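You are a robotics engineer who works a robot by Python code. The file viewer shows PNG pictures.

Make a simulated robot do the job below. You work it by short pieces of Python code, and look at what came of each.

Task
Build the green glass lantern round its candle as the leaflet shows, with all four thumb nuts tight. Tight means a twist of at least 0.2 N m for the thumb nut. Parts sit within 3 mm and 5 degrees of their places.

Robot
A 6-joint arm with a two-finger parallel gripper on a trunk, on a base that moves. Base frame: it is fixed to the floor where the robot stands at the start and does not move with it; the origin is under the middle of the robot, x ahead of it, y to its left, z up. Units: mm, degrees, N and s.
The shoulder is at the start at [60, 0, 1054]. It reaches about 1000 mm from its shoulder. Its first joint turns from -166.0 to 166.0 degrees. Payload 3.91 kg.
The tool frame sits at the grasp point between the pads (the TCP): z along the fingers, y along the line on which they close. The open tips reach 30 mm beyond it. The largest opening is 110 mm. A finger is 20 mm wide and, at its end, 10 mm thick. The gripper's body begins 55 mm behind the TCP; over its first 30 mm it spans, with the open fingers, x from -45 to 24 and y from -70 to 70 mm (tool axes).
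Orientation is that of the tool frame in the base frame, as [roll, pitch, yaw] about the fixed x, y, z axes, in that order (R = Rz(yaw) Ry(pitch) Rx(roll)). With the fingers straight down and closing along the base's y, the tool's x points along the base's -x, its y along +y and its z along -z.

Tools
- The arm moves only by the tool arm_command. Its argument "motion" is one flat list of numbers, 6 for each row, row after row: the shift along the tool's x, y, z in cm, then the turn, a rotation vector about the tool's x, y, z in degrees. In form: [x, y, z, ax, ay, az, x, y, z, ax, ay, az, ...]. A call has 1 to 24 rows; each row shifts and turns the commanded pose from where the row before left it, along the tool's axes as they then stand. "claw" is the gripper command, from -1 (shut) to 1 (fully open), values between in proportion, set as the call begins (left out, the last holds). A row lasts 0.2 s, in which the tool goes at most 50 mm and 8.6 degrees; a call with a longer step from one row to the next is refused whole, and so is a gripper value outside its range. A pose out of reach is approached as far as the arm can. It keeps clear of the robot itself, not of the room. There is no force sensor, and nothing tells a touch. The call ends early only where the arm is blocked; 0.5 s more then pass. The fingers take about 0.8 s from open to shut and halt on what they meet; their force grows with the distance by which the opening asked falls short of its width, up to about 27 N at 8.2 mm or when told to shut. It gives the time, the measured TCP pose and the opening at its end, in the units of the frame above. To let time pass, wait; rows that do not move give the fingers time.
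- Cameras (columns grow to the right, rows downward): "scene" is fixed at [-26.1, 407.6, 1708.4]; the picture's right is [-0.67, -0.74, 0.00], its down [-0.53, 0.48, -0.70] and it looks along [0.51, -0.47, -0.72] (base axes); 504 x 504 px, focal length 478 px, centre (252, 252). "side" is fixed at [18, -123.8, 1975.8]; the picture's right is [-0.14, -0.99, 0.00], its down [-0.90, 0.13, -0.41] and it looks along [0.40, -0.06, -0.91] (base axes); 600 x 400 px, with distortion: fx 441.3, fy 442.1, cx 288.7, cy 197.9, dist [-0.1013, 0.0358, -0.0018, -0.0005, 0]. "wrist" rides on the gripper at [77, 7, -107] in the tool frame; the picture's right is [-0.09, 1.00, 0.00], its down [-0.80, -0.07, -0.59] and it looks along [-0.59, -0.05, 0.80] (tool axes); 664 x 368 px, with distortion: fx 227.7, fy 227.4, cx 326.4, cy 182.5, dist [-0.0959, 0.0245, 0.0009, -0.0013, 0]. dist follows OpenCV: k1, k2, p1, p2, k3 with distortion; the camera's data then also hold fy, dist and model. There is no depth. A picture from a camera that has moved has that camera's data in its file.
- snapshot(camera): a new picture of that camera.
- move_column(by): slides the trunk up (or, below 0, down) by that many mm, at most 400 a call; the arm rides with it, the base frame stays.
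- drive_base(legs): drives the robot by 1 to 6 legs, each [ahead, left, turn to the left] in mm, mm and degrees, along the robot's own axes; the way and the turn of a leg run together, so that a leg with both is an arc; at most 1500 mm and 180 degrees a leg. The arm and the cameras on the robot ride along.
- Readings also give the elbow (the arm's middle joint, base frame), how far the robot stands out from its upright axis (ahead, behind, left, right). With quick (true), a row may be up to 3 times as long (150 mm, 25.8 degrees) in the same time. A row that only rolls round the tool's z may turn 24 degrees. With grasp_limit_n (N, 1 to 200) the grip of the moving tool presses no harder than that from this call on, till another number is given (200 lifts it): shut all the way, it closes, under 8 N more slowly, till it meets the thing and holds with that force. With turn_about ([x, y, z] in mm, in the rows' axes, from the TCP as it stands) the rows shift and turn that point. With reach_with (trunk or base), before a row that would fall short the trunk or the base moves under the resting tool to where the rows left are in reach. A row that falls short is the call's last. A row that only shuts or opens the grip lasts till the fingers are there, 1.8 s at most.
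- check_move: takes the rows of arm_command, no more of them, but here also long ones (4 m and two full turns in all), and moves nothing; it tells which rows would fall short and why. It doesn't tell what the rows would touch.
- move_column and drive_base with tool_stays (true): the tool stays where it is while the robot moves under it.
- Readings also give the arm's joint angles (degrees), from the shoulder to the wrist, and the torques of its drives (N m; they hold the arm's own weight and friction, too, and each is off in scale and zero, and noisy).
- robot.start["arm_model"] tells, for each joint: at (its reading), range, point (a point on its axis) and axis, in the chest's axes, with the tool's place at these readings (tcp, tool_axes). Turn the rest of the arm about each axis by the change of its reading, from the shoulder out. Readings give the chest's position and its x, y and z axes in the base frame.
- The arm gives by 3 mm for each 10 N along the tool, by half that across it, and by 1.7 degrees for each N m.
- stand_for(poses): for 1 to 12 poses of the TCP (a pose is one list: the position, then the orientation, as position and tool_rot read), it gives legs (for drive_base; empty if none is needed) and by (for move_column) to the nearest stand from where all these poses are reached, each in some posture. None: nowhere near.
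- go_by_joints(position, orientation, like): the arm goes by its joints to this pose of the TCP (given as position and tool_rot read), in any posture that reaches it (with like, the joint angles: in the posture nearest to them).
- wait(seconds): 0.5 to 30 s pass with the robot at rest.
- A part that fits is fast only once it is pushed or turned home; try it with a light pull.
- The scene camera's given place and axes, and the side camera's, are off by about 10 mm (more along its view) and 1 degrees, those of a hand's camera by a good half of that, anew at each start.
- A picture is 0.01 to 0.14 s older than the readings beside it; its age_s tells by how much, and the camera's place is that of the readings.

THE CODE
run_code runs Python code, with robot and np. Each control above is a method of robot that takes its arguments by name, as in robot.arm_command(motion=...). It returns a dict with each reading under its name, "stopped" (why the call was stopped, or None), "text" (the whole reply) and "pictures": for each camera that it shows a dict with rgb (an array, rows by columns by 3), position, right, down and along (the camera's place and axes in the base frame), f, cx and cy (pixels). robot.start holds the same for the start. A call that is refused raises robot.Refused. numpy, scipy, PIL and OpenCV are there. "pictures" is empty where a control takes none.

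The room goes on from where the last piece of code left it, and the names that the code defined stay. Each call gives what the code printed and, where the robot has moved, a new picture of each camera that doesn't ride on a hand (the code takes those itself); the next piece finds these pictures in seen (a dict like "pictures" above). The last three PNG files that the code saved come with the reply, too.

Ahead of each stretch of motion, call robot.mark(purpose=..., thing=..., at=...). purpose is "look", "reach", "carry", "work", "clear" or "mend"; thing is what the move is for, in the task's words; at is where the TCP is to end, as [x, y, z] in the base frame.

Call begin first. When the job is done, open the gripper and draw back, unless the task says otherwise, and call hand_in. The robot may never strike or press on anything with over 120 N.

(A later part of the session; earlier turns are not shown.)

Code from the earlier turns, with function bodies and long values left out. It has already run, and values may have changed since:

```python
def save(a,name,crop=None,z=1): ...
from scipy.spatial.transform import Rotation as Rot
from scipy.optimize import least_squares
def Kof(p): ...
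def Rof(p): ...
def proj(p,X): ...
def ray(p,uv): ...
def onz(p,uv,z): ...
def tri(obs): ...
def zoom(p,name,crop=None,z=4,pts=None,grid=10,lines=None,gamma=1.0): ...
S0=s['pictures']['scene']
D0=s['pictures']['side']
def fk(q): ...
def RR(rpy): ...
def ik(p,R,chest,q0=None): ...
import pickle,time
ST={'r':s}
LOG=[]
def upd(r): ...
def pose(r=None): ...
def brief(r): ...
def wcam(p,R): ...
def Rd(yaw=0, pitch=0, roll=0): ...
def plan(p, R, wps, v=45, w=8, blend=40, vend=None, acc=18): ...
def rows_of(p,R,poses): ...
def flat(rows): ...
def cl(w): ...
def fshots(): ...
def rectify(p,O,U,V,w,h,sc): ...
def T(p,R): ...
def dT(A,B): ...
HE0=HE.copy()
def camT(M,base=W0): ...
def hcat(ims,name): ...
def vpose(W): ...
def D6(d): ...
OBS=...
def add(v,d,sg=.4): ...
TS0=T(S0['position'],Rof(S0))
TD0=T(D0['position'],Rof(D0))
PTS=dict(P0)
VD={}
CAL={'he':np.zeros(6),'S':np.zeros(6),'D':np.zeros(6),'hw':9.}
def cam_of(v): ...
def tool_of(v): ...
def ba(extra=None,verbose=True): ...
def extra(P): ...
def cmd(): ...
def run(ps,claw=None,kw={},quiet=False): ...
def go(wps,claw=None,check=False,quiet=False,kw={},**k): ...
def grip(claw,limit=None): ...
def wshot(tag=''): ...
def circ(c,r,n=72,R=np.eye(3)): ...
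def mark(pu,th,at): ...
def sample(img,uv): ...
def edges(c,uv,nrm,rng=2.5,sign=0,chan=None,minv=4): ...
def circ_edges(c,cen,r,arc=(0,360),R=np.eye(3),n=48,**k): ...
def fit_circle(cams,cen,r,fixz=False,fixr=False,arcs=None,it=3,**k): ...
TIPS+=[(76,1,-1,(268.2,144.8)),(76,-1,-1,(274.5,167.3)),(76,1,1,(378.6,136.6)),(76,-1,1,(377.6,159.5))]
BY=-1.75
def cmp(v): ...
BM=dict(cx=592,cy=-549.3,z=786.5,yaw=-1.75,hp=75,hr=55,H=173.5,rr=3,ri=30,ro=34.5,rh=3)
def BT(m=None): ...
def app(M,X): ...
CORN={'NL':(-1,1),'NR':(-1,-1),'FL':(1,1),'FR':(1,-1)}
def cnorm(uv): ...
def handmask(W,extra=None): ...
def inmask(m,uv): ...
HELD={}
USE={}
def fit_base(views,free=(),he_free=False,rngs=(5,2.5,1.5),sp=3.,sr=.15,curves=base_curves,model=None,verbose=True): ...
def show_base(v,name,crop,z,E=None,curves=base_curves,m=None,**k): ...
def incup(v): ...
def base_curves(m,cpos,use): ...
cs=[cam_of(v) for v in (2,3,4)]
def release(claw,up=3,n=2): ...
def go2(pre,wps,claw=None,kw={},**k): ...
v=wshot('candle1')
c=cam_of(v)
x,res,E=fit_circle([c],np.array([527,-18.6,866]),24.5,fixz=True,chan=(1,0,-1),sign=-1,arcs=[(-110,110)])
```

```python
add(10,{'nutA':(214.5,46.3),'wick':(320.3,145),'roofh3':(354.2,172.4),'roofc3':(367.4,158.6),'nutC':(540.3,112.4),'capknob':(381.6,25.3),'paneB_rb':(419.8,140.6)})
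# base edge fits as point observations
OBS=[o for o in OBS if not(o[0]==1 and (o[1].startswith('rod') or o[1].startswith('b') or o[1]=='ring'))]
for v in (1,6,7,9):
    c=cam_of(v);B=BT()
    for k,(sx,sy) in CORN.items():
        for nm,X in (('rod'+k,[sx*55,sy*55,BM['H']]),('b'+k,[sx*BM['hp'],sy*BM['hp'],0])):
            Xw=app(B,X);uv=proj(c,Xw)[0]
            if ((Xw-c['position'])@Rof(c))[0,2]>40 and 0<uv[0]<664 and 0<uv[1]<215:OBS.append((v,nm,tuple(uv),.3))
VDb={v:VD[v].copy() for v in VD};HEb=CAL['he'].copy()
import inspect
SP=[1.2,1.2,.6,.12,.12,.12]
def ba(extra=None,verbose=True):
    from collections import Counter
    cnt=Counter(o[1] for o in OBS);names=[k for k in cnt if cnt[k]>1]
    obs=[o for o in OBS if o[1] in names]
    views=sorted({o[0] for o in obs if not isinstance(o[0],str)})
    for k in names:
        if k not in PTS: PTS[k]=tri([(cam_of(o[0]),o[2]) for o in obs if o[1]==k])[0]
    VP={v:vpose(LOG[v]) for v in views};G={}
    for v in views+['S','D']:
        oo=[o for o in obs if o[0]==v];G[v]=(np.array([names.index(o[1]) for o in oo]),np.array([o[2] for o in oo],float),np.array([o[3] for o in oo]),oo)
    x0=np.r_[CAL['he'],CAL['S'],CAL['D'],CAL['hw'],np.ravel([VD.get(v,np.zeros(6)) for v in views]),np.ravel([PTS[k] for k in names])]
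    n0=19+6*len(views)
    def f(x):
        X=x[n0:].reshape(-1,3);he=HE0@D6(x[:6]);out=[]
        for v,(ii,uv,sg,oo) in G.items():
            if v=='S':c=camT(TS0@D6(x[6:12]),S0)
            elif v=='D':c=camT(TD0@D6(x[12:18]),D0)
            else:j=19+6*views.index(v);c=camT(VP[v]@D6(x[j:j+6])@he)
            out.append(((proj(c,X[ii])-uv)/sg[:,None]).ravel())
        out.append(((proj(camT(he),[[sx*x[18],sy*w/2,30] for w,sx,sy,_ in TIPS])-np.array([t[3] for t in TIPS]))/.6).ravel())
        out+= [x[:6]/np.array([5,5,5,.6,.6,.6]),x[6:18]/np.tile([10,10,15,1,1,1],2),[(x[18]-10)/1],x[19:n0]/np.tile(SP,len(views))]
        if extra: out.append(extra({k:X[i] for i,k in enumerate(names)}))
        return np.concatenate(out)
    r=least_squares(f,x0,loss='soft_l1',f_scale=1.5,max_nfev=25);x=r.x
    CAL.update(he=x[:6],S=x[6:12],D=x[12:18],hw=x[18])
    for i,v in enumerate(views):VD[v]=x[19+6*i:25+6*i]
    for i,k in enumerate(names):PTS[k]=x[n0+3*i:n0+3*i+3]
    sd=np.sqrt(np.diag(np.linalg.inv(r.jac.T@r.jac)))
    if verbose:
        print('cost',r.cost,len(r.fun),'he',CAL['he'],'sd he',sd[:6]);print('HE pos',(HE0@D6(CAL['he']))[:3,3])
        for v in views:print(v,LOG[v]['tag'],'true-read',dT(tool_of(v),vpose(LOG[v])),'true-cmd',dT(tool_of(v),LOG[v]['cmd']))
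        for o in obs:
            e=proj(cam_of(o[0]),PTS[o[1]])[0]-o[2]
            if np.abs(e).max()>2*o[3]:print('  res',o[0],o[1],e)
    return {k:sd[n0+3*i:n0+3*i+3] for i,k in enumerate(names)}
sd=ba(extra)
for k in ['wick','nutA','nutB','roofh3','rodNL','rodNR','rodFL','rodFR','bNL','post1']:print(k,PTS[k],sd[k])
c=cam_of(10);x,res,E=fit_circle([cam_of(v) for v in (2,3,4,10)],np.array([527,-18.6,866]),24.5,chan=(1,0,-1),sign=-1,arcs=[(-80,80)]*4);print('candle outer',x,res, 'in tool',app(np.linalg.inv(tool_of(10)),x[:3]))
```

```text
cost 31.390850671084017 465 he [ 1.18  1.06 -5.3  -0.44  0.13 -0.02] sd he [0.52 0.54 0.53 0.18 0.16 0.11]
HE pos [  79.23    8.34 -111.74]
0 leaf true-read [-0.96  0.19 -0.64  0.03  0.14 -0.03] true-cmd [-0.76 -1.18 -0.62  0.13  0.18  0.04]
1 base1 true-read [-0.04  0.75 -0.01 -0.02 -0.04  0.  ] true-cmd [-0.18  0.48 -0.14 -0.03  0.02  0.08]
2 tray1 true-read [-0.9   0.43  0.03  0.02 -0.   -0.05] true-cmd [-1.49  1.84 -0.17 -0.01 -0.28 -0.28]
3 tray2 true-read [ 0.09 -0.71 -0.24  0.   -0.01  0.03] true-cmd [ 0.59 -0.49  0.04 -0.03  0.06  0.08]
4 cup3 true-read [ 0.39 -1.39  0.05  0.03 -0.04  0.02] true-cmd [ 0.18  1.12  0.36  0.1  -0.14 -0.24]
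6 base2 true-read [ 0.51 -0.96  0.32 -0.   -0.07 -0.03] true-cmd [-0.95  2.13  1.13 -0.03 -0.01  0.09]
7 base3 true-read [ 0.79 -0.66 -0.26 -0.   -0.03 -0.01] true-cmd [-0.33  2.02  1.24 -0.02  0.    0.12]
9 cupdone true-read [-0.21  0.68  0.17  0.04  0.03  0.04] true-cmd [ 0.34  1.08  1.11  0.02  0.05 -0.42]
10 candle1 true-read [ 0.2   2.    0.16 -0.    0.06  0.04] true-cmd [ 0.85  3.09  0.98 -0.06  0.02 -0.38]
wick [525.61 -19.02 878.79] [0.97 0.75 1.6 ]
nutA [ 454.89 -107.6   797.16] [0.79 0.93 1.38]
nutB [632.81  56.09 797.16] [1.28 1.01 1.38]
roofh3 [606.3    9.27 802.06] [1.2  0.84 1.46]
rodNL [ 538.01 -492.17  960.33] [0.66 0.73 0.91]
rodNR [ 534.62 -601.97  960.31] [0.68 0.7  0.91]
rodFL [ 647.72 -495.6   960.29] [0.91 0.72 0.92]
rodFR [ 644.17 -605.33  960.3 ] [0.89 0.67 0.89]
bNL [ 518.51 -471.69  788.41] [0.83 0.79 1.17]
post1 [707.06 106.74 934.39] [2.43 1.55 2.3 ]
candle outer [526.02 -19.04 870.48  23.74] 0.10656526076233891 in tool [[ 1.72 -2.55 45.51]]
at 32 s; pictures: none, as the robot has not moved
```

```python
p,R=cmd()
go([(p+[-1.8,-2.6,-20],None,10),(p+[-1.8,-2.6,-42],None)],v=18)
grip(-1,15)
v=wshot('candlegrip');cmp(v)
def tcam(v): return camT(HE0@D6(CAL['he']),LOG[v])
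tc=tcam(v)
x,res,E=fit_circle([tc],np.array([0,0,5.]),24,fixr=True,chan=(1,0,-1),sign=-1,arcs=[(100,260)]);print('top',x,res)
x2,res,E2=fit_circle([tc],np.array([0,0,95.]),24,fixr=True,fixz=True,chan=(1,0,-1),sign=-1,arcs=[(-60,60)]);print('bot',x2,res)
zoom(tc,'a.png',(220,50,430,215),6,pts=np.r_[E[0],E2[0]])
```

```text
t 32.5 pos [524.9, -20.9, 872.8] open 76.2 rows 3 err [-0.3   1.3  -0.2  -0.1   0.1  -0.45] q [-28.2, 41.5, 0.0, 105.9, 0.0, 32.6, 30.2] tau [-0.64, -18.33, 0.48, -2.4, -0.52, -0.09, -0.05]
t 34.4 pos [525.0, -21.2, 872.9] open 47.7 rows 1 err [-0.2   1.   -0.1   0.1   0.1  -0.45] q [-28.1, 41.5, 0.0, 105.8, 0.2, 32.6, 29.9] tau [-0.68, -18.19, 0.36, -2.56, -0.48, -0.09, -0.13]
11 candlegrip read [-0.2   1.   -0.1   0.1   0.1  -0.45] cam [-0.48  1.18  0.42  0.08  0.01 -0.34] fk [-0.88  1.59  1.12  0.06 -0.03 -0.23] ba [-0.23  0.73  0.11]
top [-2.11  0.02  3.26 24.  ] 0.09492703555540018
bot [-3.27  0.16 95.   24.  ] 0.18566886628238227
at 34 s; pictures: scene, side, a.png
```

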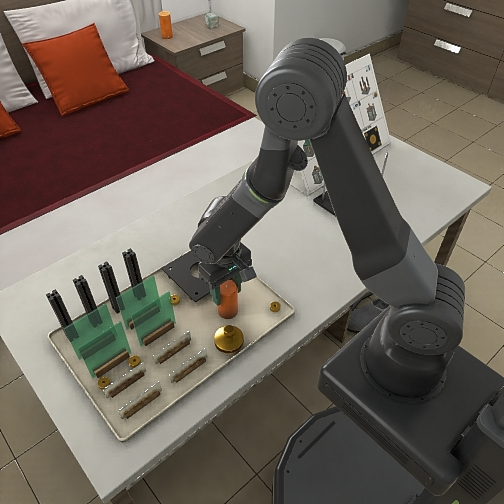

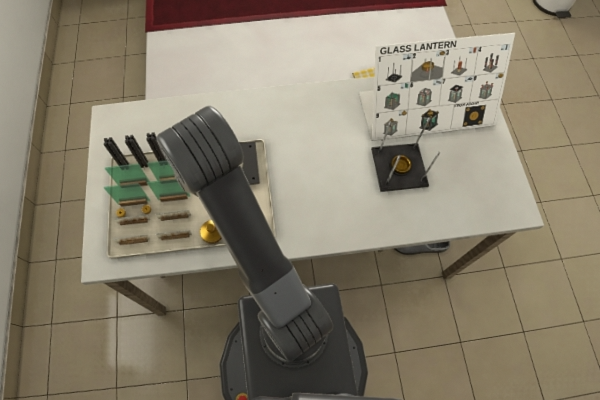

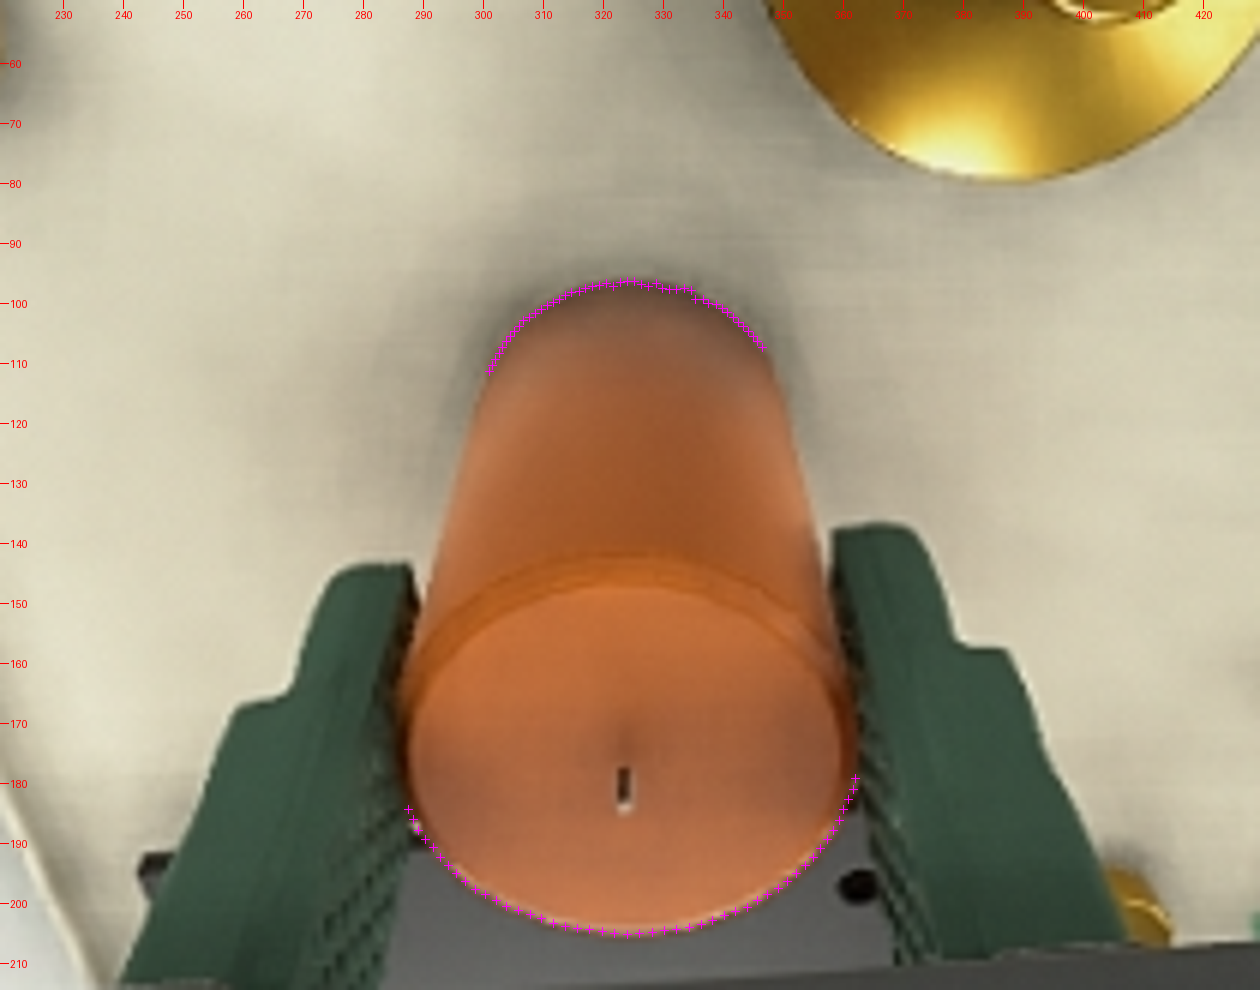

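```python
mark('carry','candle',[589,-549.3,886])
p,R=cmd()
go([(p+[0,0,75],None,60),([594,-330,990],Rd(BY),80),([588.5,-551,975],None,35),([588.5,-551,922],None)])
v=wshot('candle2')
HELD[v]=[np.r_[circ([-2.5,0,0],25),circ([-3,0,95],25)]]
USE[v]=[k for k in base_curves(BM,np.array([0,0,2000.]),None) if k!='ri'];USE[9]=USE[v];USE[8]=USE[v]
m,E=fit_base([1,6,7,8,9,v],free=['hp','H','rr','z'],curves=base_curves);BM.update(m);cmp(v)
c=cam_of(v);tc=tcam(v)
x,res,E1=fit_circle([c],np.array([591.3,-549.3,807.3]),28.8,fixr=True,fixz=True,chan=(1,-.5,-.5),sign=-1,arcs=[(60,110)]);print('cup rim',x,res)
show_base(v,'a.png',(180,0,470,215),5,E,gamma=.7,curves=base_curves)
zoom(c,'b.png',(280,65,370,140),12,gamma=.7,lines=[proj(c,circ([591.3,-549.3,807.3],r)) for r in (25,28.8)])
```

```text
t 38.3 pos [587.1, -552.3, 922.1] open 47.7 rows 17 err [-1.4  -1.3   0.1   0.1  -0.   -0.45] q [35.5, 52.5, 0.0, 68.3, 0.1, 59.1, -33.6] tau [-1.1, -25.47, 0.45, -6.31, -0.89, -0.06, -0.04]
{'hp': 75.0, 'H': 172.72, 'rr': 2.94, 'z': 787.68} he [ 1.18  1.06 -5.3  -0.44  0.13 -0.02] n 1692 med 0.10125713843546891
1 VD [-0.66  0.23 -0.26  0.01 -0.07 -0.01] true-cmd [ 0.52 -0.04  0.13 -0.02 -0.02  0.08]
6 VD [-1.27 -1.46 -0.61 -0.01 -0.15  0.02] true-cmd [-0.23  1.6   1.42 -0.02 -0.09  0.1 ]
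7 VD [-1.62 -1.16  0.49 -0.03 -0.13 -0.  ] true-cmd [ 0.47  1.47  1.01  0.   -0.1   0.14]
8 VD [-1.07  0.58  0.01 -0.01 -0.16  0.02] true-cmd [ 0.45  1.53  4.45 -0.05 -0.09  0.1 ]
9 VD [-0.4   0.19 -0.63 -0.05 -0.05 -0.08] true-cmd [ 0.96  0.57  1.56  0.03 -0.03 -0.37]
12 VD [-0.73 -1.59  1.   -0.05 -0.04 -0.05] true-cmd [-0.04 -2.37 -1.09  0.16 -0.05 -0.31]
12 candle2 read [-1.4  -1.3   0.1   0.1  -0.   -0.45] cam [-0.75 -0.96 -0.37  0.13 -0.   -0.28] fk [-1.12  1.02  1.8  -0.07 -0.12 -0.21] ba [-0.04 -2.37 -1.09]
cup rim [ 590.59 -549.39  807.3    28.8 ] 0.004410505995227217
at 38 s; pictures: scene, side, a.png, b.png
```

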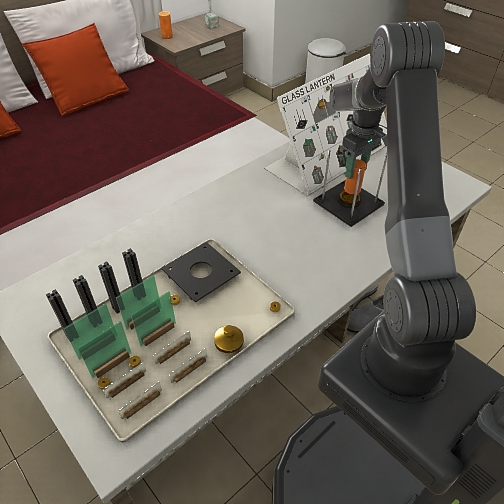

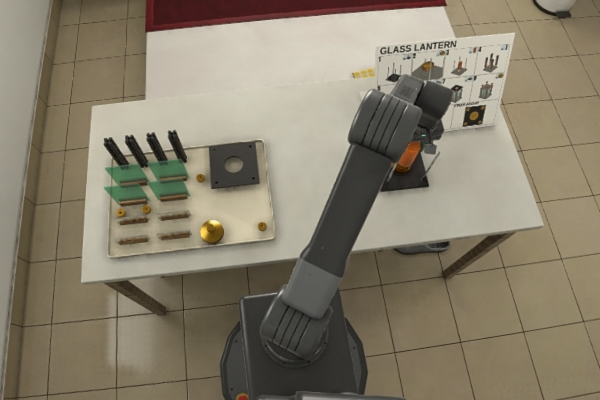

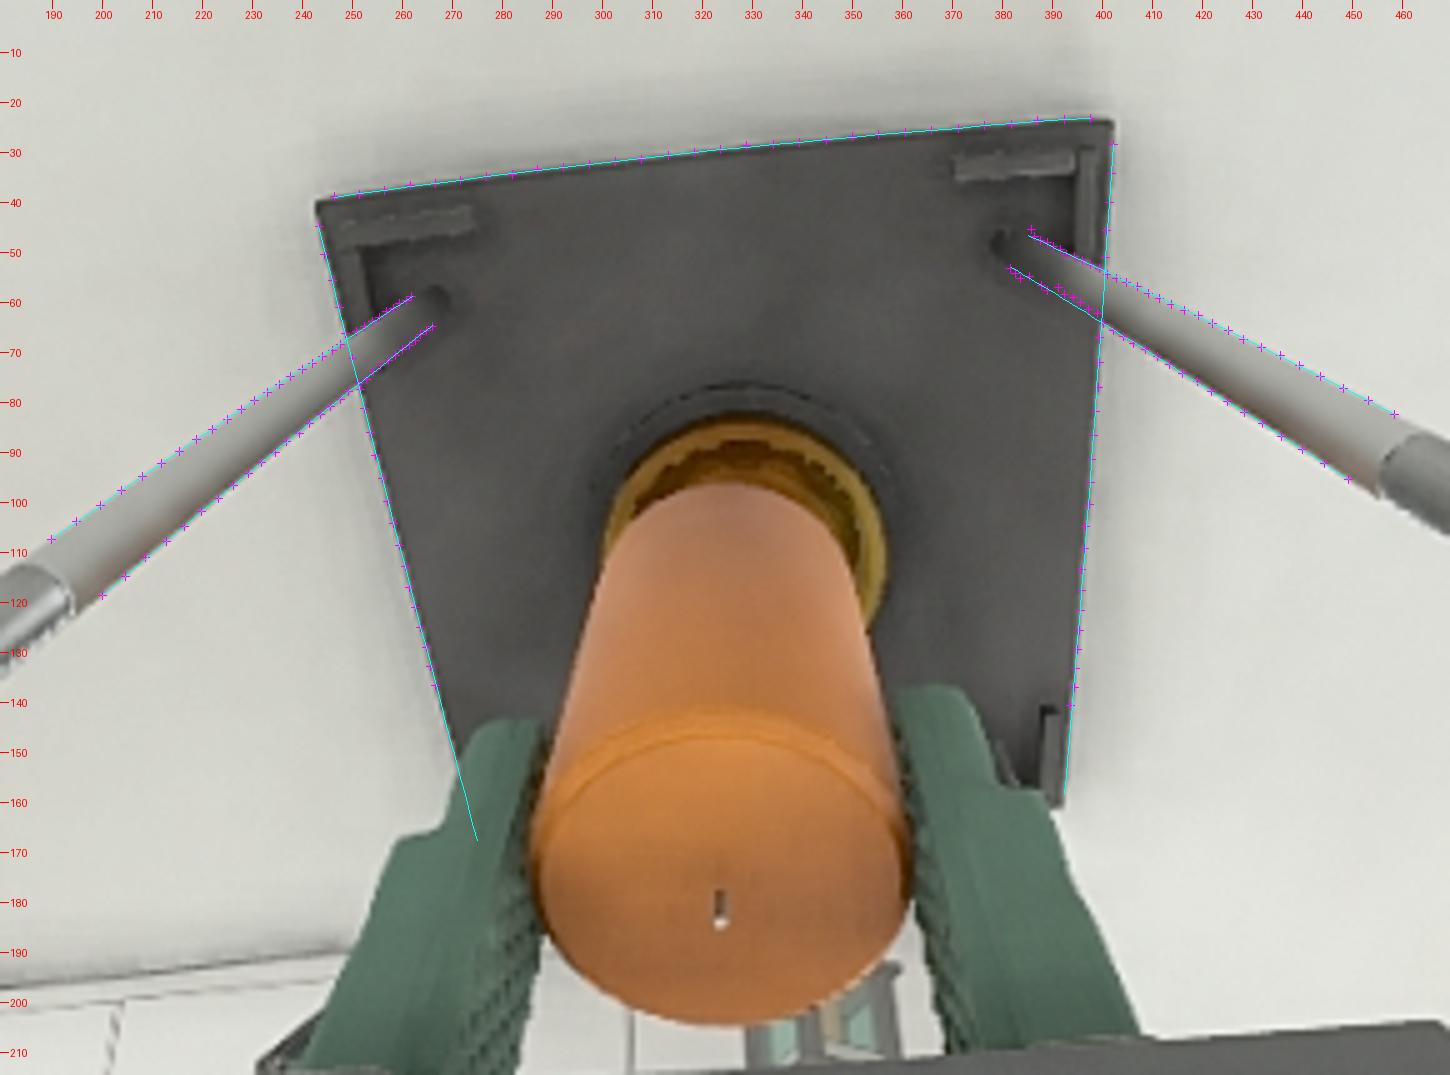

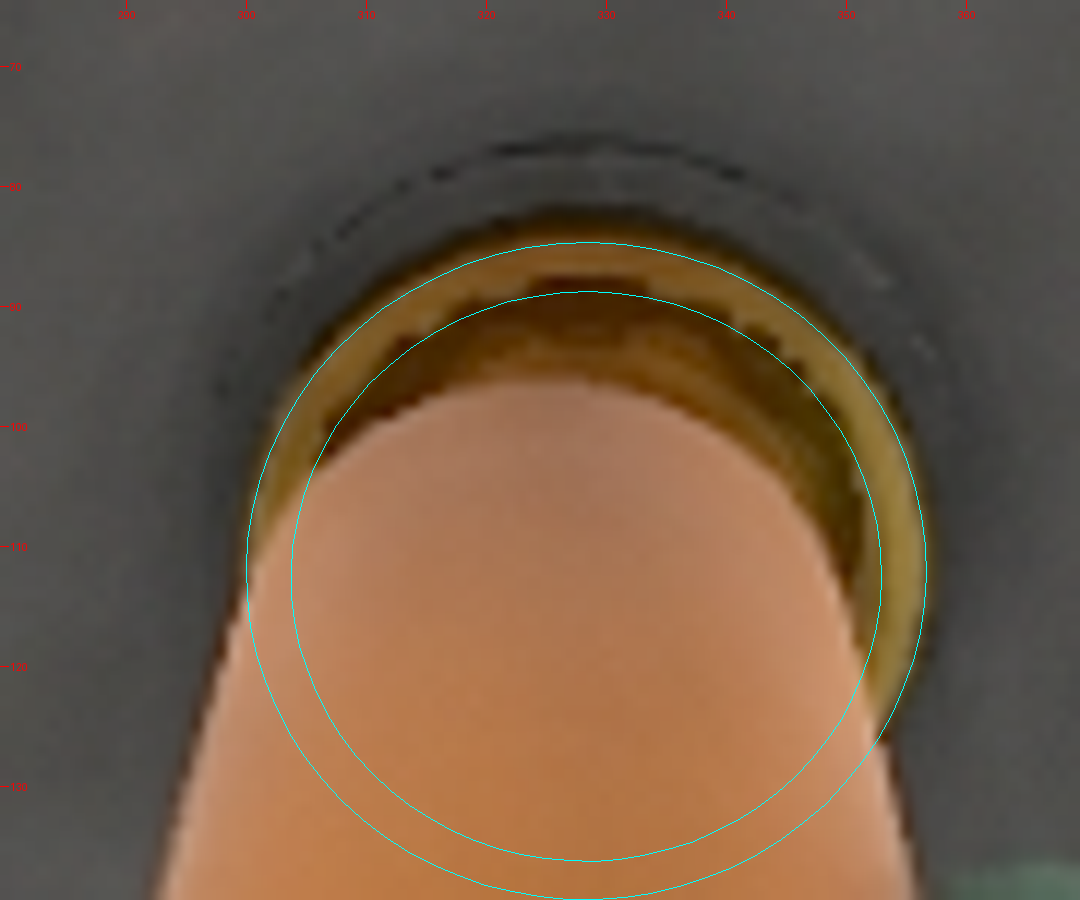

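```python
x,res,_=fit_circle([cam_of(9)],np.array([591.3,-549.3,806.5]),28.8,fixr=True,chan=(1,-.5,-.5),sign=-1,arcs=[(-110,110)]);print('cup rim v9',x,res)
x,res,_=fit_circle([c],np.array([590.8,-549.3,806.5]),25,fixz=True,fixr=True,sign=1,arcs=[(90,240)],rng=2);print('cup inner v12',x,res)
x2,res,E2=fit_circle([tc],np.array([-3,0,94.]),24,fixr=True,fixz=True,chan=(0,0,1),sign=-1,arcs=[(-60,60)]);print('bot',x2,res)
b=app(tool_of(12),x2[:3])[0];print('candle bottom',b)
d=np.array([591.0,-549.3,811])-b;print(d)
p,R=cmd();go([(p+d,None)],v=10)
v=wshot('candle3');HELD[v]=HELD[12];USE[v]=USE[12];VD[v]=VD[12].copy()
m,E=fit_base([v],curves=base_curves);c=cam_of(v);print('candle bottom',app(tool_of(v),x2[:3])[0])
zoom(c,'b.png',(280,70,370,145),12,gamma=.7)
```

```text
cup rim v9 [ 591.   -549.18  807.56   28.8 ] 0.09380248156643904
cup inner v12 [ 590.32 -549.2   806.5    25.  ] 0.240048850669114
bot [-2.77  0.21 94.   24.  ] 0.09834441125050172
candle bottom [ 591.31 -552.98  826.91]
[ -0.31   3.68 -15.91]
t 39.8 pos [586.8, -547.6, 906.9] open 47.7 rows 2 err [-1.39 -0.28  0.81  0.1   0.1  -0.45] q [35.1, 53.5, 0.0, 69.3, 0.1, 57.2, -33.2] tau [-0.65, -25.41, 0.52, -5.84, -0.77, -0.09, -0.11]
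{} he [ 1.18  1.06 -5.3  -0.44  0.13 -0.02] n 224 med 0.10148569519902187
13 VD [-1.25 -0.57 -0.19 -0.01 -0.13 -0.06] true-cmd [ 0.79 -0.93  0.59  0.15 -0.04 -0.35]
candle bottom [ 591.82 -547.89  812.68]
at 40 s; pictures: scene, side, b.png
```

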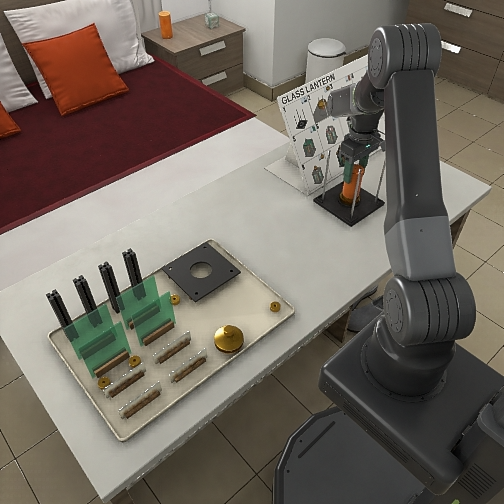

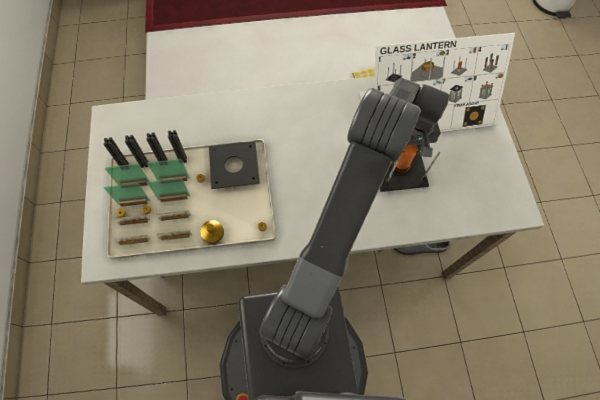

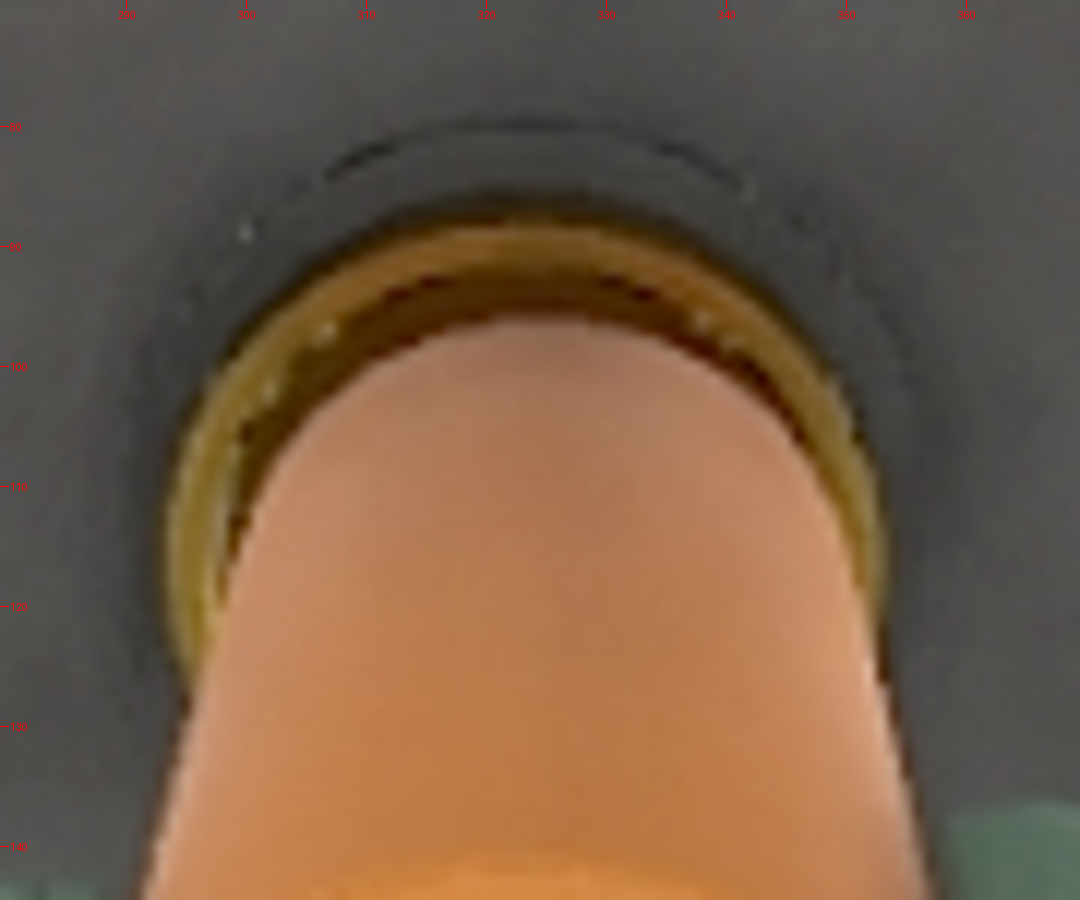

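```python
def wshot(tag='',settle=1.2):
    time.sleep(settle)
    p=dict(robot.snapshot(camera='wrist')['pictures']['wrist']);p.update(tcp=pose(),tag=tag,open=ST['r']['opening'],q=ST['r']['joint angles'],cmd=ST['cmd'].copy())
    LOG.append(p);return len(LOG)-1
v=wshot('candle3b');HELD[v]=HELD[12];USE[v]=USE[12];VD[v]=VD[13].copy()
m,E=fit_base([v],curves=base_curves);cmp(v);b=app(tool_of(v),x2[:3])[0];print('candle bottom',b)
d=np.array([590.8,-549.25,0])-b;d[2]=0
p,R=cmd();go([(p+d+[0,0,-3],None,2),(p+d+[0,0,790.5-b[2]],None)],v=7)
v=wshot('candlein');HELD[v]=HELD[12];USE[v]=USE[12];VD[v]=VD[13].copy()
m,E=fit_base([v],curves=base_curves);c=cam_of(v);print('candle bottom',app(tool_of(v),x2[:3])[0])
zoom(c,'b.png',(260,70,390,215),7,gamma=.7)
```

```text
{} he [ 1.18  1.06 -5.3  -0.44  0.13 -0.02] n 224 med 0.09953098442542317
14 VD [-1.25 -0.57 -0.18 -0.02 -0.13 -0.06] true-cmd [ 0.79 -0.93  0.58  0.16 -0.04 -0.35]
14 candle3b read [-1.39 -0.28  0.81  0.1   0.1  -0.45] cam [ 0.07 -0.66  0.41  0.19  0.09 -0.37] fk [-0.71  2.3   2.48 -0.02 -0.04 -0.21] ba [ 0.79 -0.93  0.58]
candle bottom [ 591.81 -547.88  812.67]
t 41.1 pos [587.1, -548.7, 884.5] open 47.7 rows 4 err [-0.08 -0.01  0.58 -0.   -0.1  -0.45] q [35.2, 55.3, 0.0, 70.0, 0.1, 54.5, -33.3] tau [-0.53, -24.54, 0.33, -4.33, -0.63, 0.33, -0.1]
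{} he [ 1.18  1.06 -5.3  -0.44  0.13 -0.02] n 215 med 0.10270302247228055
15 VD [-0.43  0.21 -0.3  -0.04 -0.07 -0.03] true-cmd [ 0.3   0.05  0.69  0.04 -0.18 -0.34]
candle bottom [ 590.55 -548.46  790.62]
at 41 s; pictures: scene, side, b.png
```

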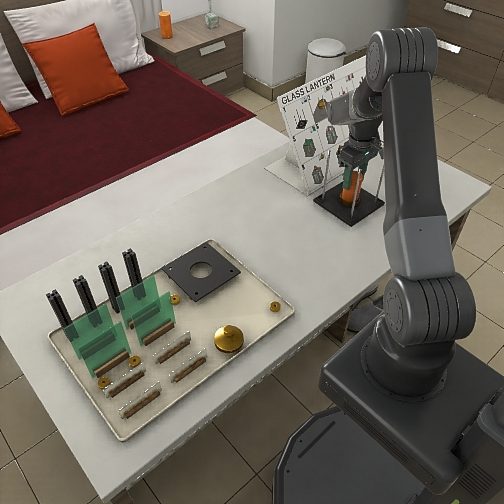

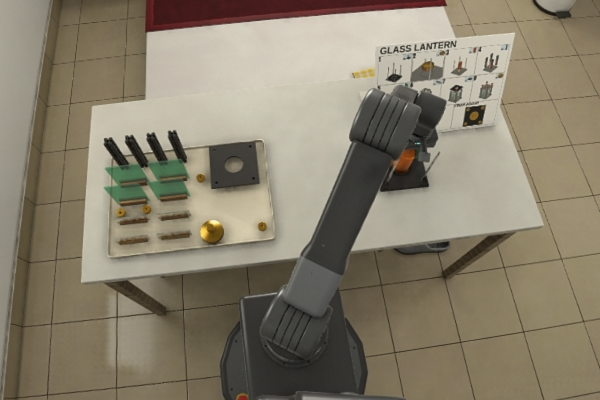

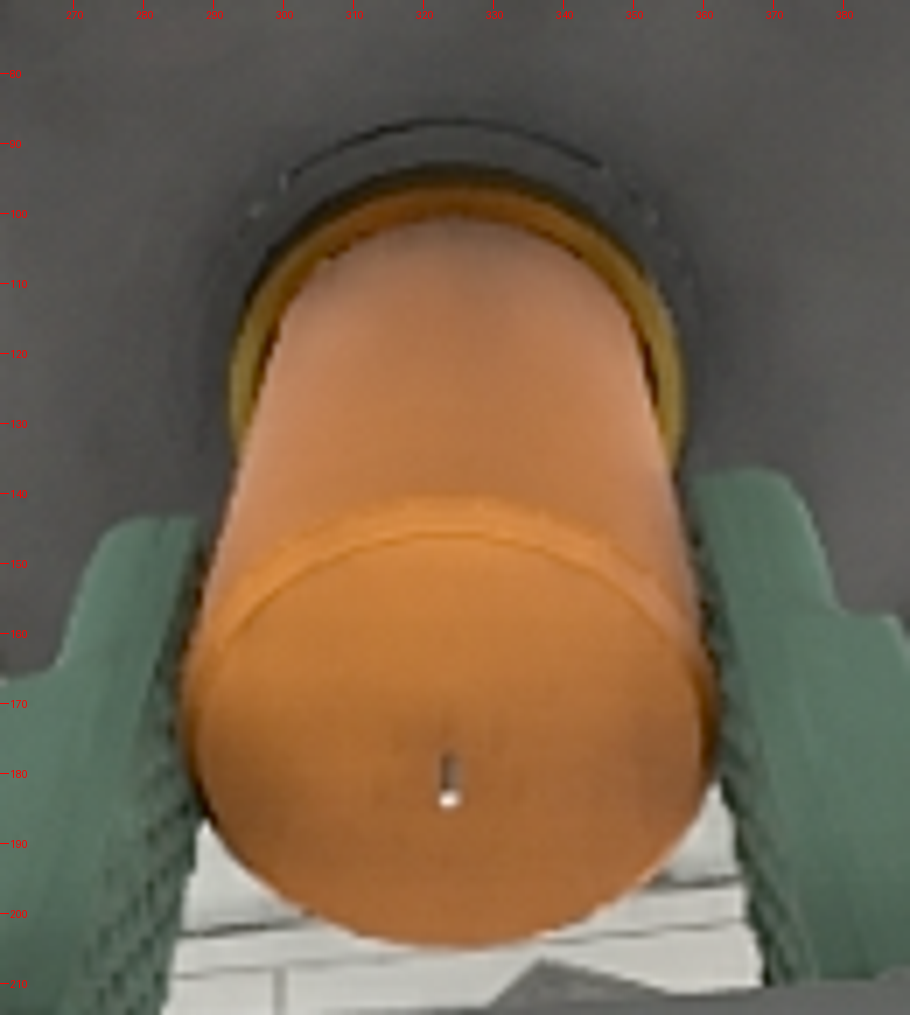

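```python
mark('work','candle',cmd()[0]+[0,0,-2])
p,R=cmd();run([(p+[0,0,-2.2],R)])
v=wshot('candlein2');HELD[v]=HELD[12];USE[v]=USE[12];VD[v]=VD[15].copy()
m,E=fit_base([v],curves=base_curves);c=cam_of(v);print('candle bottom',app(tool_of(v),x2[:3])[0])
# posts from the scene camera and earlier fit
for k in ['post1','post2','post3','post4']:print(k,PTS[k])
```

```text
t 41.5 pos [587.1, -548.5, 884.4] open 47.7 rows 1 err [-0.08  0.19  2.68 -0.   -0.1  -0.45] q [35.2, 55.3, 0.0, 70.1, 0.0, 54.4, -33.2] tau [-0.57, -21.16, 0.38, -3.61, -0.53, 0.53, -0.05]
{} he [ 1.18  1.06 -5.3  -0.44  0.13 -0.02] n 211 med 0.09830667053662451
16 VD [-0.39  0.17 -0.25 -0.04 -0.13 -0.1 ] true-cmd [ 0.18  0.11  2.97 -0.02 -0.25 -0.27]
candle bottom [ 590.55 -548.49  790.7 ]
post1 [707.06 106.74 934.39]
post2 [708.81 167.06 934.39]
post3 [709.28 226.88 934.39]
post4 [710.03 286.52 934.39]
at 42 s; pictures: scene, side
```

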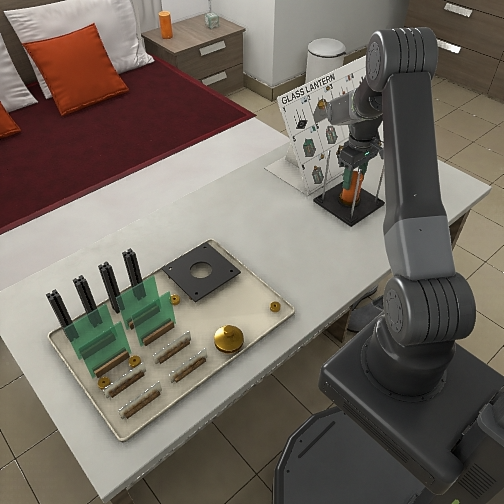

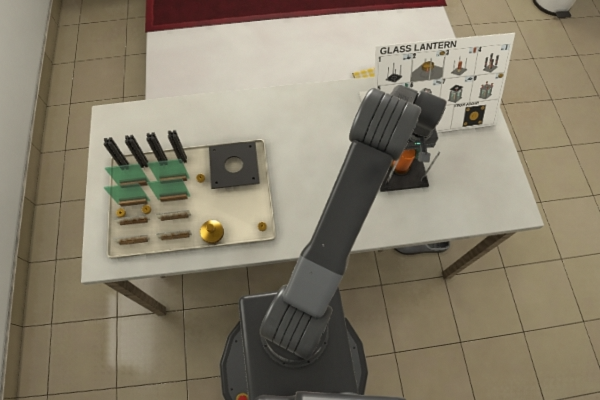

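```python
mark('clear','candle',[587,-548.7,1010])
p,R=cmd()
go2([(p+[0,0,2.5],R)]*3,[([587.2,-548.7,1005],None)],claw=cl(66))
mark('reach','first corner post',[707,106,925])
go([([600,-400,1030],None,100),([700,60,1030],Rd(-1),60),([707,104.5,985],None)],claw=cl(44))
v=wshot('post1');cmp(v);c=cam_of(v)
zoom(c,'a.png',(200,0,600,215),3.7,pts=proj(c,[PTS[k] for k in ['post1','post2','post3','post4','roofh1','roofh4','nutB','paneA_r','paneA_l','paneC_r','paneC_l']]))
zoom(c,'b.png',(290,90,360,160),14,grid=5,gamma=.6)
```

```text
t 43.6 pos [584.6, -548.7, 1006.5] open 65.7 rows 8 err [-2.6   0.    1.5  -0.   -0.1  -0.45] q [35.2, 45.6, 0.0, 65.9, 0.0, 68.4, -33.3] tau [-0.77, -22.65, 0.54, -7.13, -0.84, 0.03, -0.08]
t 48.3 pos [706.8, 105.5, 985.6] open 44.8 rows 18 err [-0.2  1.   0.6 -0.1  0.1 -0.3] q [-30.5, 50.3, 0.0, 60.8, 0.1, 68.8, 31.7] tau [-0.6, -24.9, 0.37, -6.59, -0.8, -0.09, -0.12]
17 post1 read [-0.2  1.   0.6 -0.1  0.1 -0.3] cam [ 0.47  0.48 -1.72 -0.    0.2  -0.37] fk [-1.5   1.09  0.59  0.05 -0.03 -0.24] ba [ 0.09  0.49 -0.37]
at 48 s; pictures: scene, side, a.png, b.png
```

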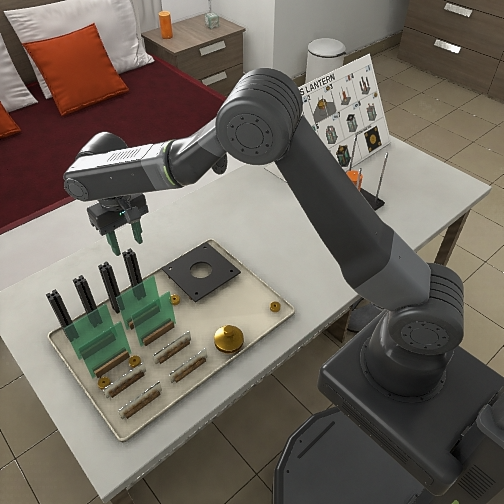

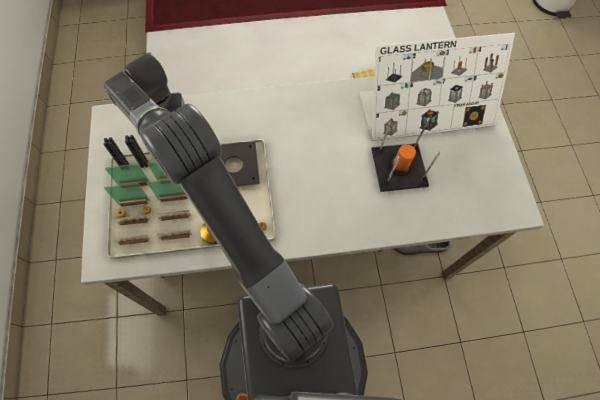

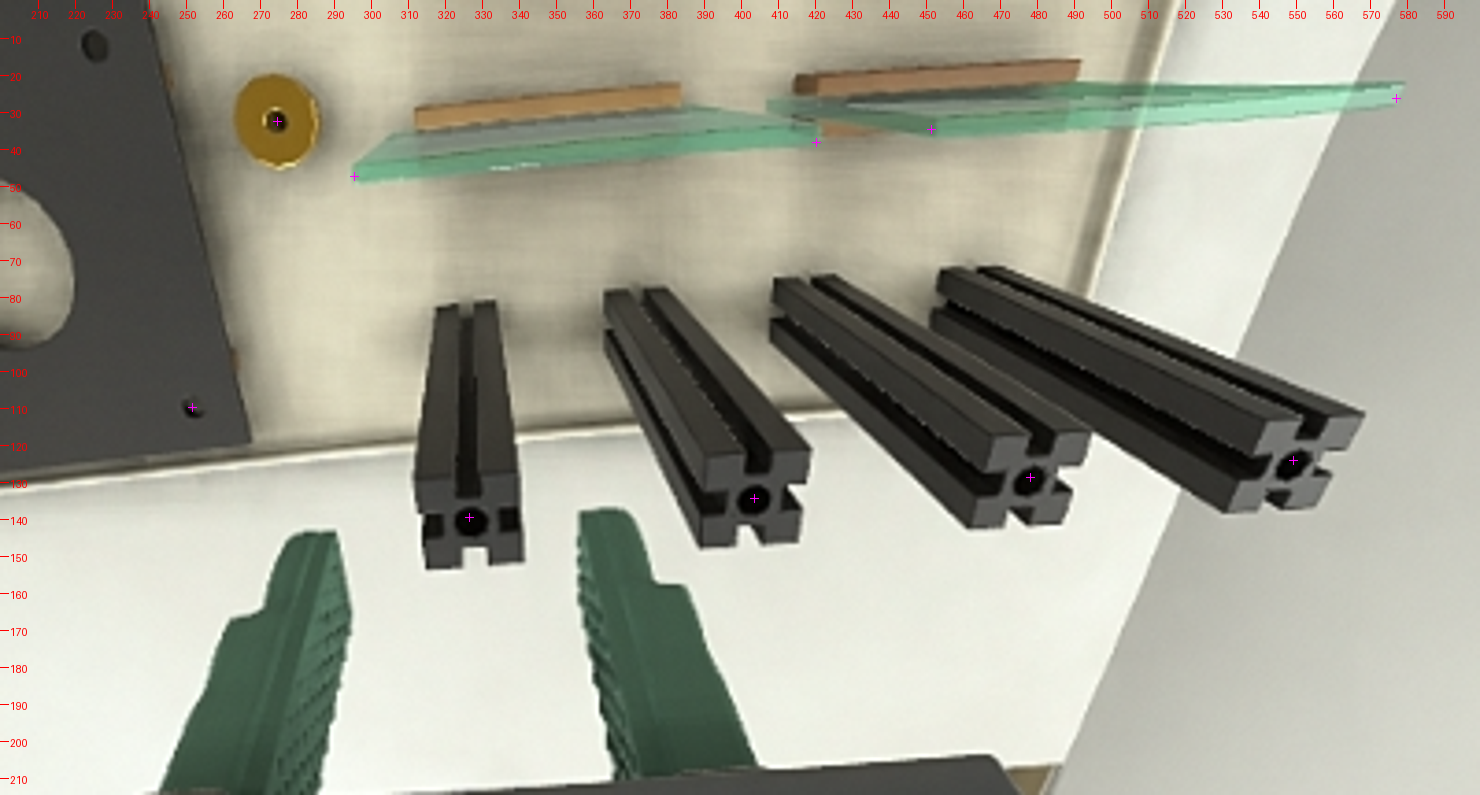

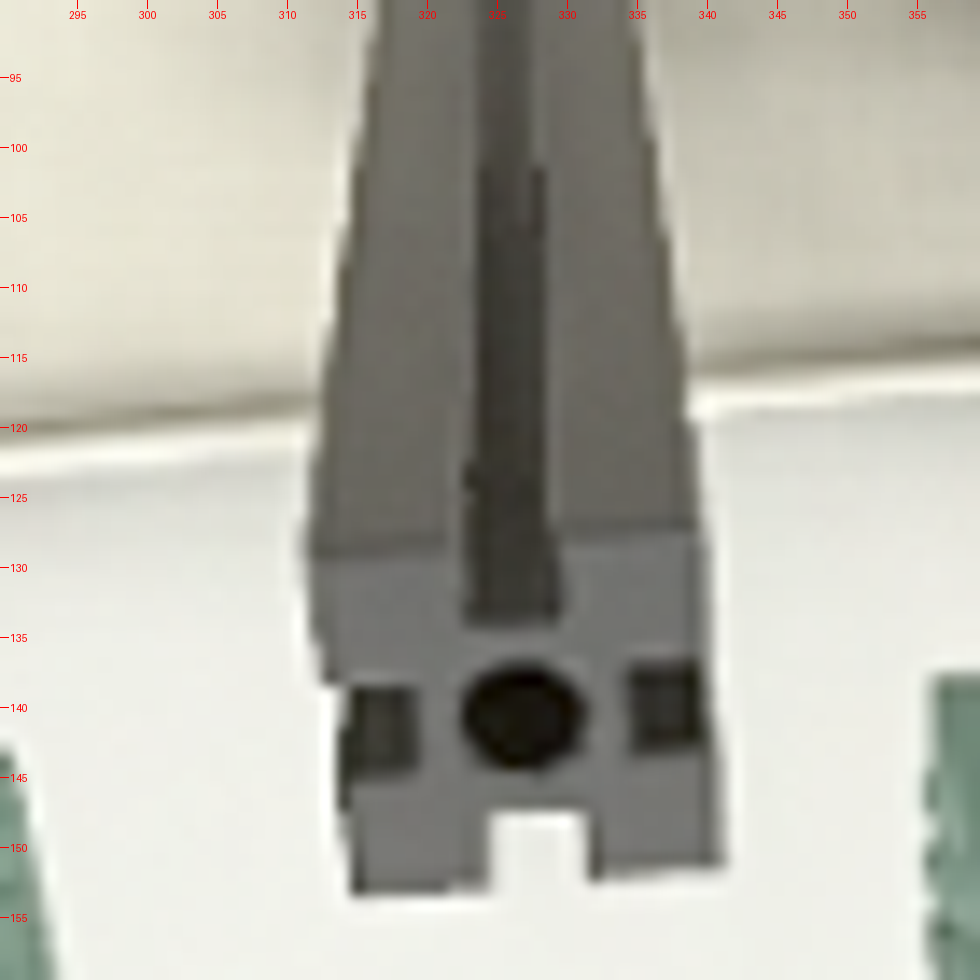

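```python
add(17,{'post1':(326.8,140.6),'post2':(403.3,134.6),'post3':(478,129.3),'post4':(549.2,125.2),'nutB':(274.3,32.5),'roofh4':(251.7,110),'roofh3':(225.1,12),'paneA_r':(295,46.3),'paneA_l':(421,36.5),'paneC_r':(452.8,33.7),'paneC_l':(578,24)})
sd=ba(extra)
for k in ['post1','post2','post3','post4','paneA_r','paneA_l','paneC_r','paneC_l','nutB']:print(k,PTS[k],sd[k])
def seg(a,b,n=10,lo=.12,hi=.88):
    a=np.array(a,float);b=np.array(b,float);return a+(b-a)*np.linspace(lo,hi,n)[:,None]
def fit_model(c,curves,x0,sig,rngs=(3,2,1.2),mask=None,**ek):
    # curves(x)->dict name->Nx3 ; sig prior sigmas
    x=np.array(x0,float);cs=c if isinstance(c,list) else [c];mk=mask if isinstance(mask,list) else [mask]*len(cs)
    for rng in rngs:
        E=[]
        for cc,mm in zip(cs,mk):
            Ei={}
            for k,X in curves(x,cc).items():
                uv=proj(cc,X);n=cnorm(uv);e,ok=edges(cc,uv,n,rng=rng,**ek)
                if mm is not None: ok&=inmask(mm,uv)
                if ok.any():Ei[k]=(e,n,ok)
            E.append(Ei)
        def f(y):
            o=[]
            for cc,Ei in zip(cs,E):
                cu=curves(y,cc);o+=[((proj(cc,cu[k])-e)*n).sum(1)[ok]/.4 for k,(e,n,ok) in Ei.items()]
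            d=np.concatenate(o);return np.r_[np.sign(d)*np.sqrt(np.log1p(d*d)),(y-x0)/np.array(sig)]
        r=least_squares(f,x);x=r.x
    pts=np.concatenate([e[ok] for e,n,ok in E[-1].values()])
    return x,np.median(np.abs(r.fun[:-len(x)]))*.4,pts
PH=11.;PL=155.
def post_curves(x,c,bottom=True,vert=(3,150)):
    # x: top centre xyz, rotvec(3,deg), half size, length, bore radius; local z up
    Mx=T(x[:3],Rot.from_rotvec(np.radians(x[3:6])).as_matrix()@c.get('Rref',np.eye(3)));h=x[6];L=x[7];o={}
    cl_=app(np.linalg.inv(Mx),c['position'])[0]
    o['bore']=app(Mx,circ([0,0,0],x[8],24))
    for ax in (0,1):
        for sg in (1,-1):
            def P(a,b,z): return [sg*a,b,z] if ax==0 else [b,sg*a,z]
            front=sg*cl_[ax]>h
            for s2 in (1,-1):
                if not front:o[f't{ax}{sg}{s2}']=app(Mx,seg(P(h,s2*3,0),P(h,s2*h,0),5,.2,.8))
                elif bottom and sg*cl_[ax]>h+25:o[f'b{ax}{sg}{s2}']=app(Mx,seg(P(h,s2*3,-L),P(h,s2*h,-L),5,.25,.75))
    cs=np.array([[h,h],[h,-h],[-h,-h],[-h,h]]);d=-cl_[:2];an=[np.arctan2(np.cross(np.r_[d,0],np.r_[q-cl_[:2],0])[2],np.dot(d,q-cl_[:2])) for q in cs]
    for nm,j in (('v0',np.argmin(an)),('v1',np.argmax(an))):o[nm]=app(Mx,seg([*cs[j],-vert[0]],[*cs[j],-vert[1]],25,0,1))
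    return o
c=cam_of(17)
for k in ['post1','post2','post3','post4']:
    x,res,pts=fit_model(c,post_curves,np.r_[PTS[k],0,0,-1,11,155,3.6],[3,3,.3,.05,.05,3,1,3,1]);print(k,x,res)
    if k=='post1':xp=x;zoom(c,'a.png',(290,70,360,160),11,grid=5,gamma=.6,pts=pts,lines=[proj(c,X) for X in post_curves(x,c).values()])
print(tool_of(17)[:3,3])
```

```text
cost 33.88392324435643 493 he [ 1.12  0.88 -5.33 -0.5   0.15  0.  ] sd he [0.47 0.5  0.53 0.17 0.15 0.1 ]
HE pos [  79.39    8.3  -111.66]
0 leaf true-read [-0.98  0.15 -0.63  0.03  0.14 -0.04] true-cmd [-0.77 -1.23 -0.62  0.12  0.19  0.03]
1 base1 true-read [-0.11  0.72 -0.01 -0.02 -0.04  0.01] true-cmd [-0.25  0.45 -0.14 -0.04  0.02  0.08]
2 tray1 true-read [-1.    0.34  0.11  0.03 -0.01 -0.03] true-cmd [-1.58  1.75 -0.09 -0.   -0.29 -0.26]
3 tray2 true-read [ 0.14 -0.72 -0.17 -0.01 -0.03  0.04] true-cmd [ 0.63 -0.5   0.12 -0.04  0.04  0.09]
4 cup3 true-read [ 0.5  -1.36  0.1   0.03 -0.05  0.02] true-cmd [ 0.29  1.14  0.41  0.09 -0.14 -0.24]
6 base2 true-read [ 0.56 -0.97  0.34 -0.   -0.07 -0.03] true-cmd [-0.9   2.13  1.15 -0.03 -0.01  0.1 ]
7 base3 true-read [ 0.96 -0.62 -0.26 -0.   -0.03 -0.01] true-cmd [-0.15  2.06  1.24 -0.02  0.01  0.13]
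9 cupdone true-read [-0.23  0.67  0.17  0.04  0.04  0.04] true-cmd [ 0.32  1.06  1.1   0.02  0.05 -0.41]
10 candle1 true-read [0.21 1.99 0.19 0.   0.06 0.05] true-cmd [ 0.87  3.08  1.01 -0.05  0.03 -0.37]
17 post1 true-read [-0.07  0.12 -0.25  0.02 -0.   -0.05] true-cmd [ 0.02  0.62 -0.63 -0.03  0.15 -0.39]
post1 [707.85 107.15 934.48] [1.12 0.85 1.26]
post2 [708.96 167.   934.48] [1.16 0.96 1.26]
post3 [709.77 226.98 934.48] [1.22 1.19 1.24]
post4 [711.07 287.03 934.5 ] [1.29 1.49 1.22]
paneA_r [642.54  90.28 900.51] [0.89 0.81 1.12]
paneA_l [645.06 185.74 900.56] [0.96 0.97 1.12]
paneC_r [644.81 210.07 900.51] [0.99 1.05 1.11]
paneC_l [646.17 305.53 900.41] [1.12 1.42 1.08]
nutB [633.09  56.25 797.11] [0.96 0.79 1.13]
post1 [708.01 107.17 934.46  -0.01  -0.01  -0.56  10.92 153.25   3.56] 0.10208643893333265
post2 [709.17 166.99 934.47  -0.01  -0.01  -1.56  10.86 153.91   3.53] 0.10056995152105482
post3 [710.1  226.92 934.45   0.01   0.    -0.82  10.96 151.94   3.49] 0.09907033940499846
post4 [711.33 287.01 934.48   0.03   0.06  -1.32  10.85 152.95   3.63] 0.1384031767994414
[707.02 105.12 984.37]
at 48 s; pictures: a.png
```

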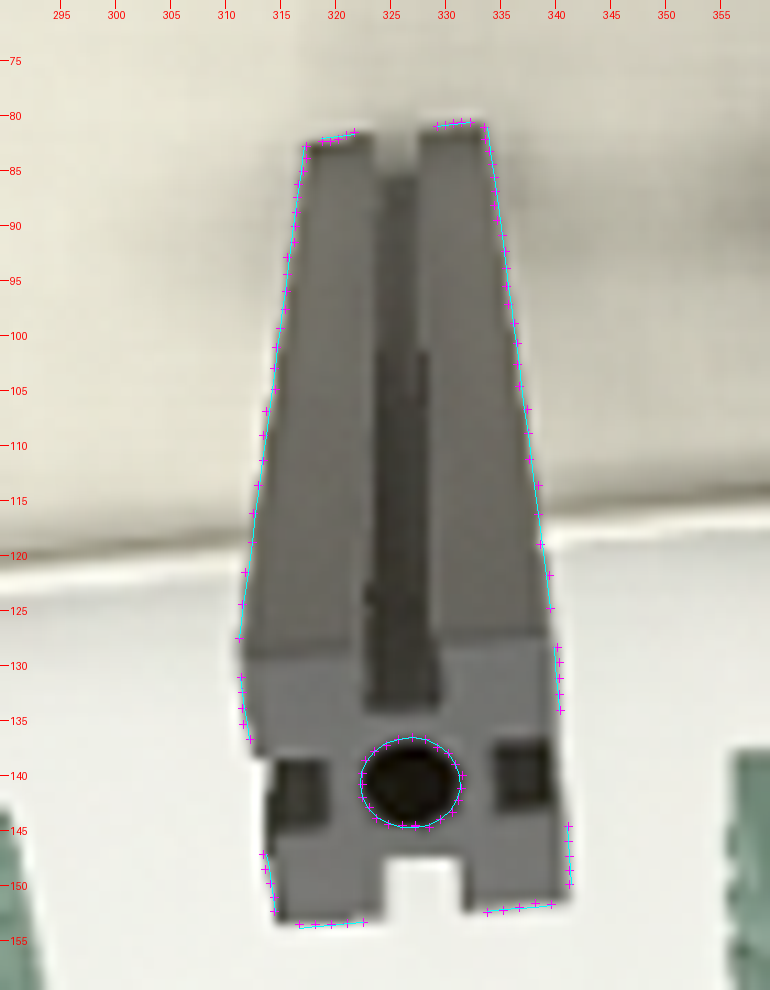

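```python
POSTS={1:[708.0,107.17,-.6],2:[709.17,167,-1.5],3:[710.1,226.9,-.8],4:[711.3,287,-1.3]}
def err(v): return dT(tool_of(v),LOG[v]['cmd'])
e=err(17);tg=np.array([708.0,107.17,925])-e[:3]*[1,1,0]
go([(tg+[0,0,40],Rd(-.5),10),(tg,None)],claw=cl(38),v=22)
grip(-1,27)
v=wshot('post1grip');cmp(v);tc=tcam(v);tc['Rref']=np.diag([-1.,1,-1])
x,res,pts=fit_model(tc,lambda x,c:post_curves(x,c,vert=(50,150)),np.r_[0,0,-9.5,0,0,0,10.93,154,3.55],[3,3,2,1,1,2,.05,.3,.1]);print(x,res)
zoom(tc,'a.png',(270,70,380,215),7,gamma=.6,pts=pts,lines=[proj(tc,X) for X in post_curves(x,tc).values()])
```

```text
t 49.5 pos [707.9, 107.0, 925.7] open 38.4 rows 4 err [-0.08  0.45  0.7  -0.2   0.2  -0.3 ] q [-30.7, 54.8, 0.0, 62.7, 0.0, 62.6, 31.4] tau [-0.7, -25.7, 0.44, -6.67, -0.8, -0.11, -0.12]
t 50.3 pos [708.0, 106.9, 925.8] open 21.7 rows 1 err [ 0.02  0.35  0.8   0.3  -0.1  -0.3 ] q [-30.6, 54.7, 0.0, 63.0, 0.1, 62.1, 31.3] tau [-1.0, -24.97, 0.56, -6.29, -0.84, -0.05, -0.05]
18 post1grip read [ 0.02  0.35  0.8   0.3  -0.1  -0.3 ] cam [-0.61  0.4   1.03  0.11 -0.07 -0.3 ] fk [-1.97  0.49  1.37  0.1  -0.12 -0.25] ba [-0.2   0.25  0.61]
[ -0.93   0.03  -8.4    0.09  -0.01  -0.12  10.93 153.96   3.61] 0.11618285157954814
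at 50 s; pictures: scene, side, a.png
```

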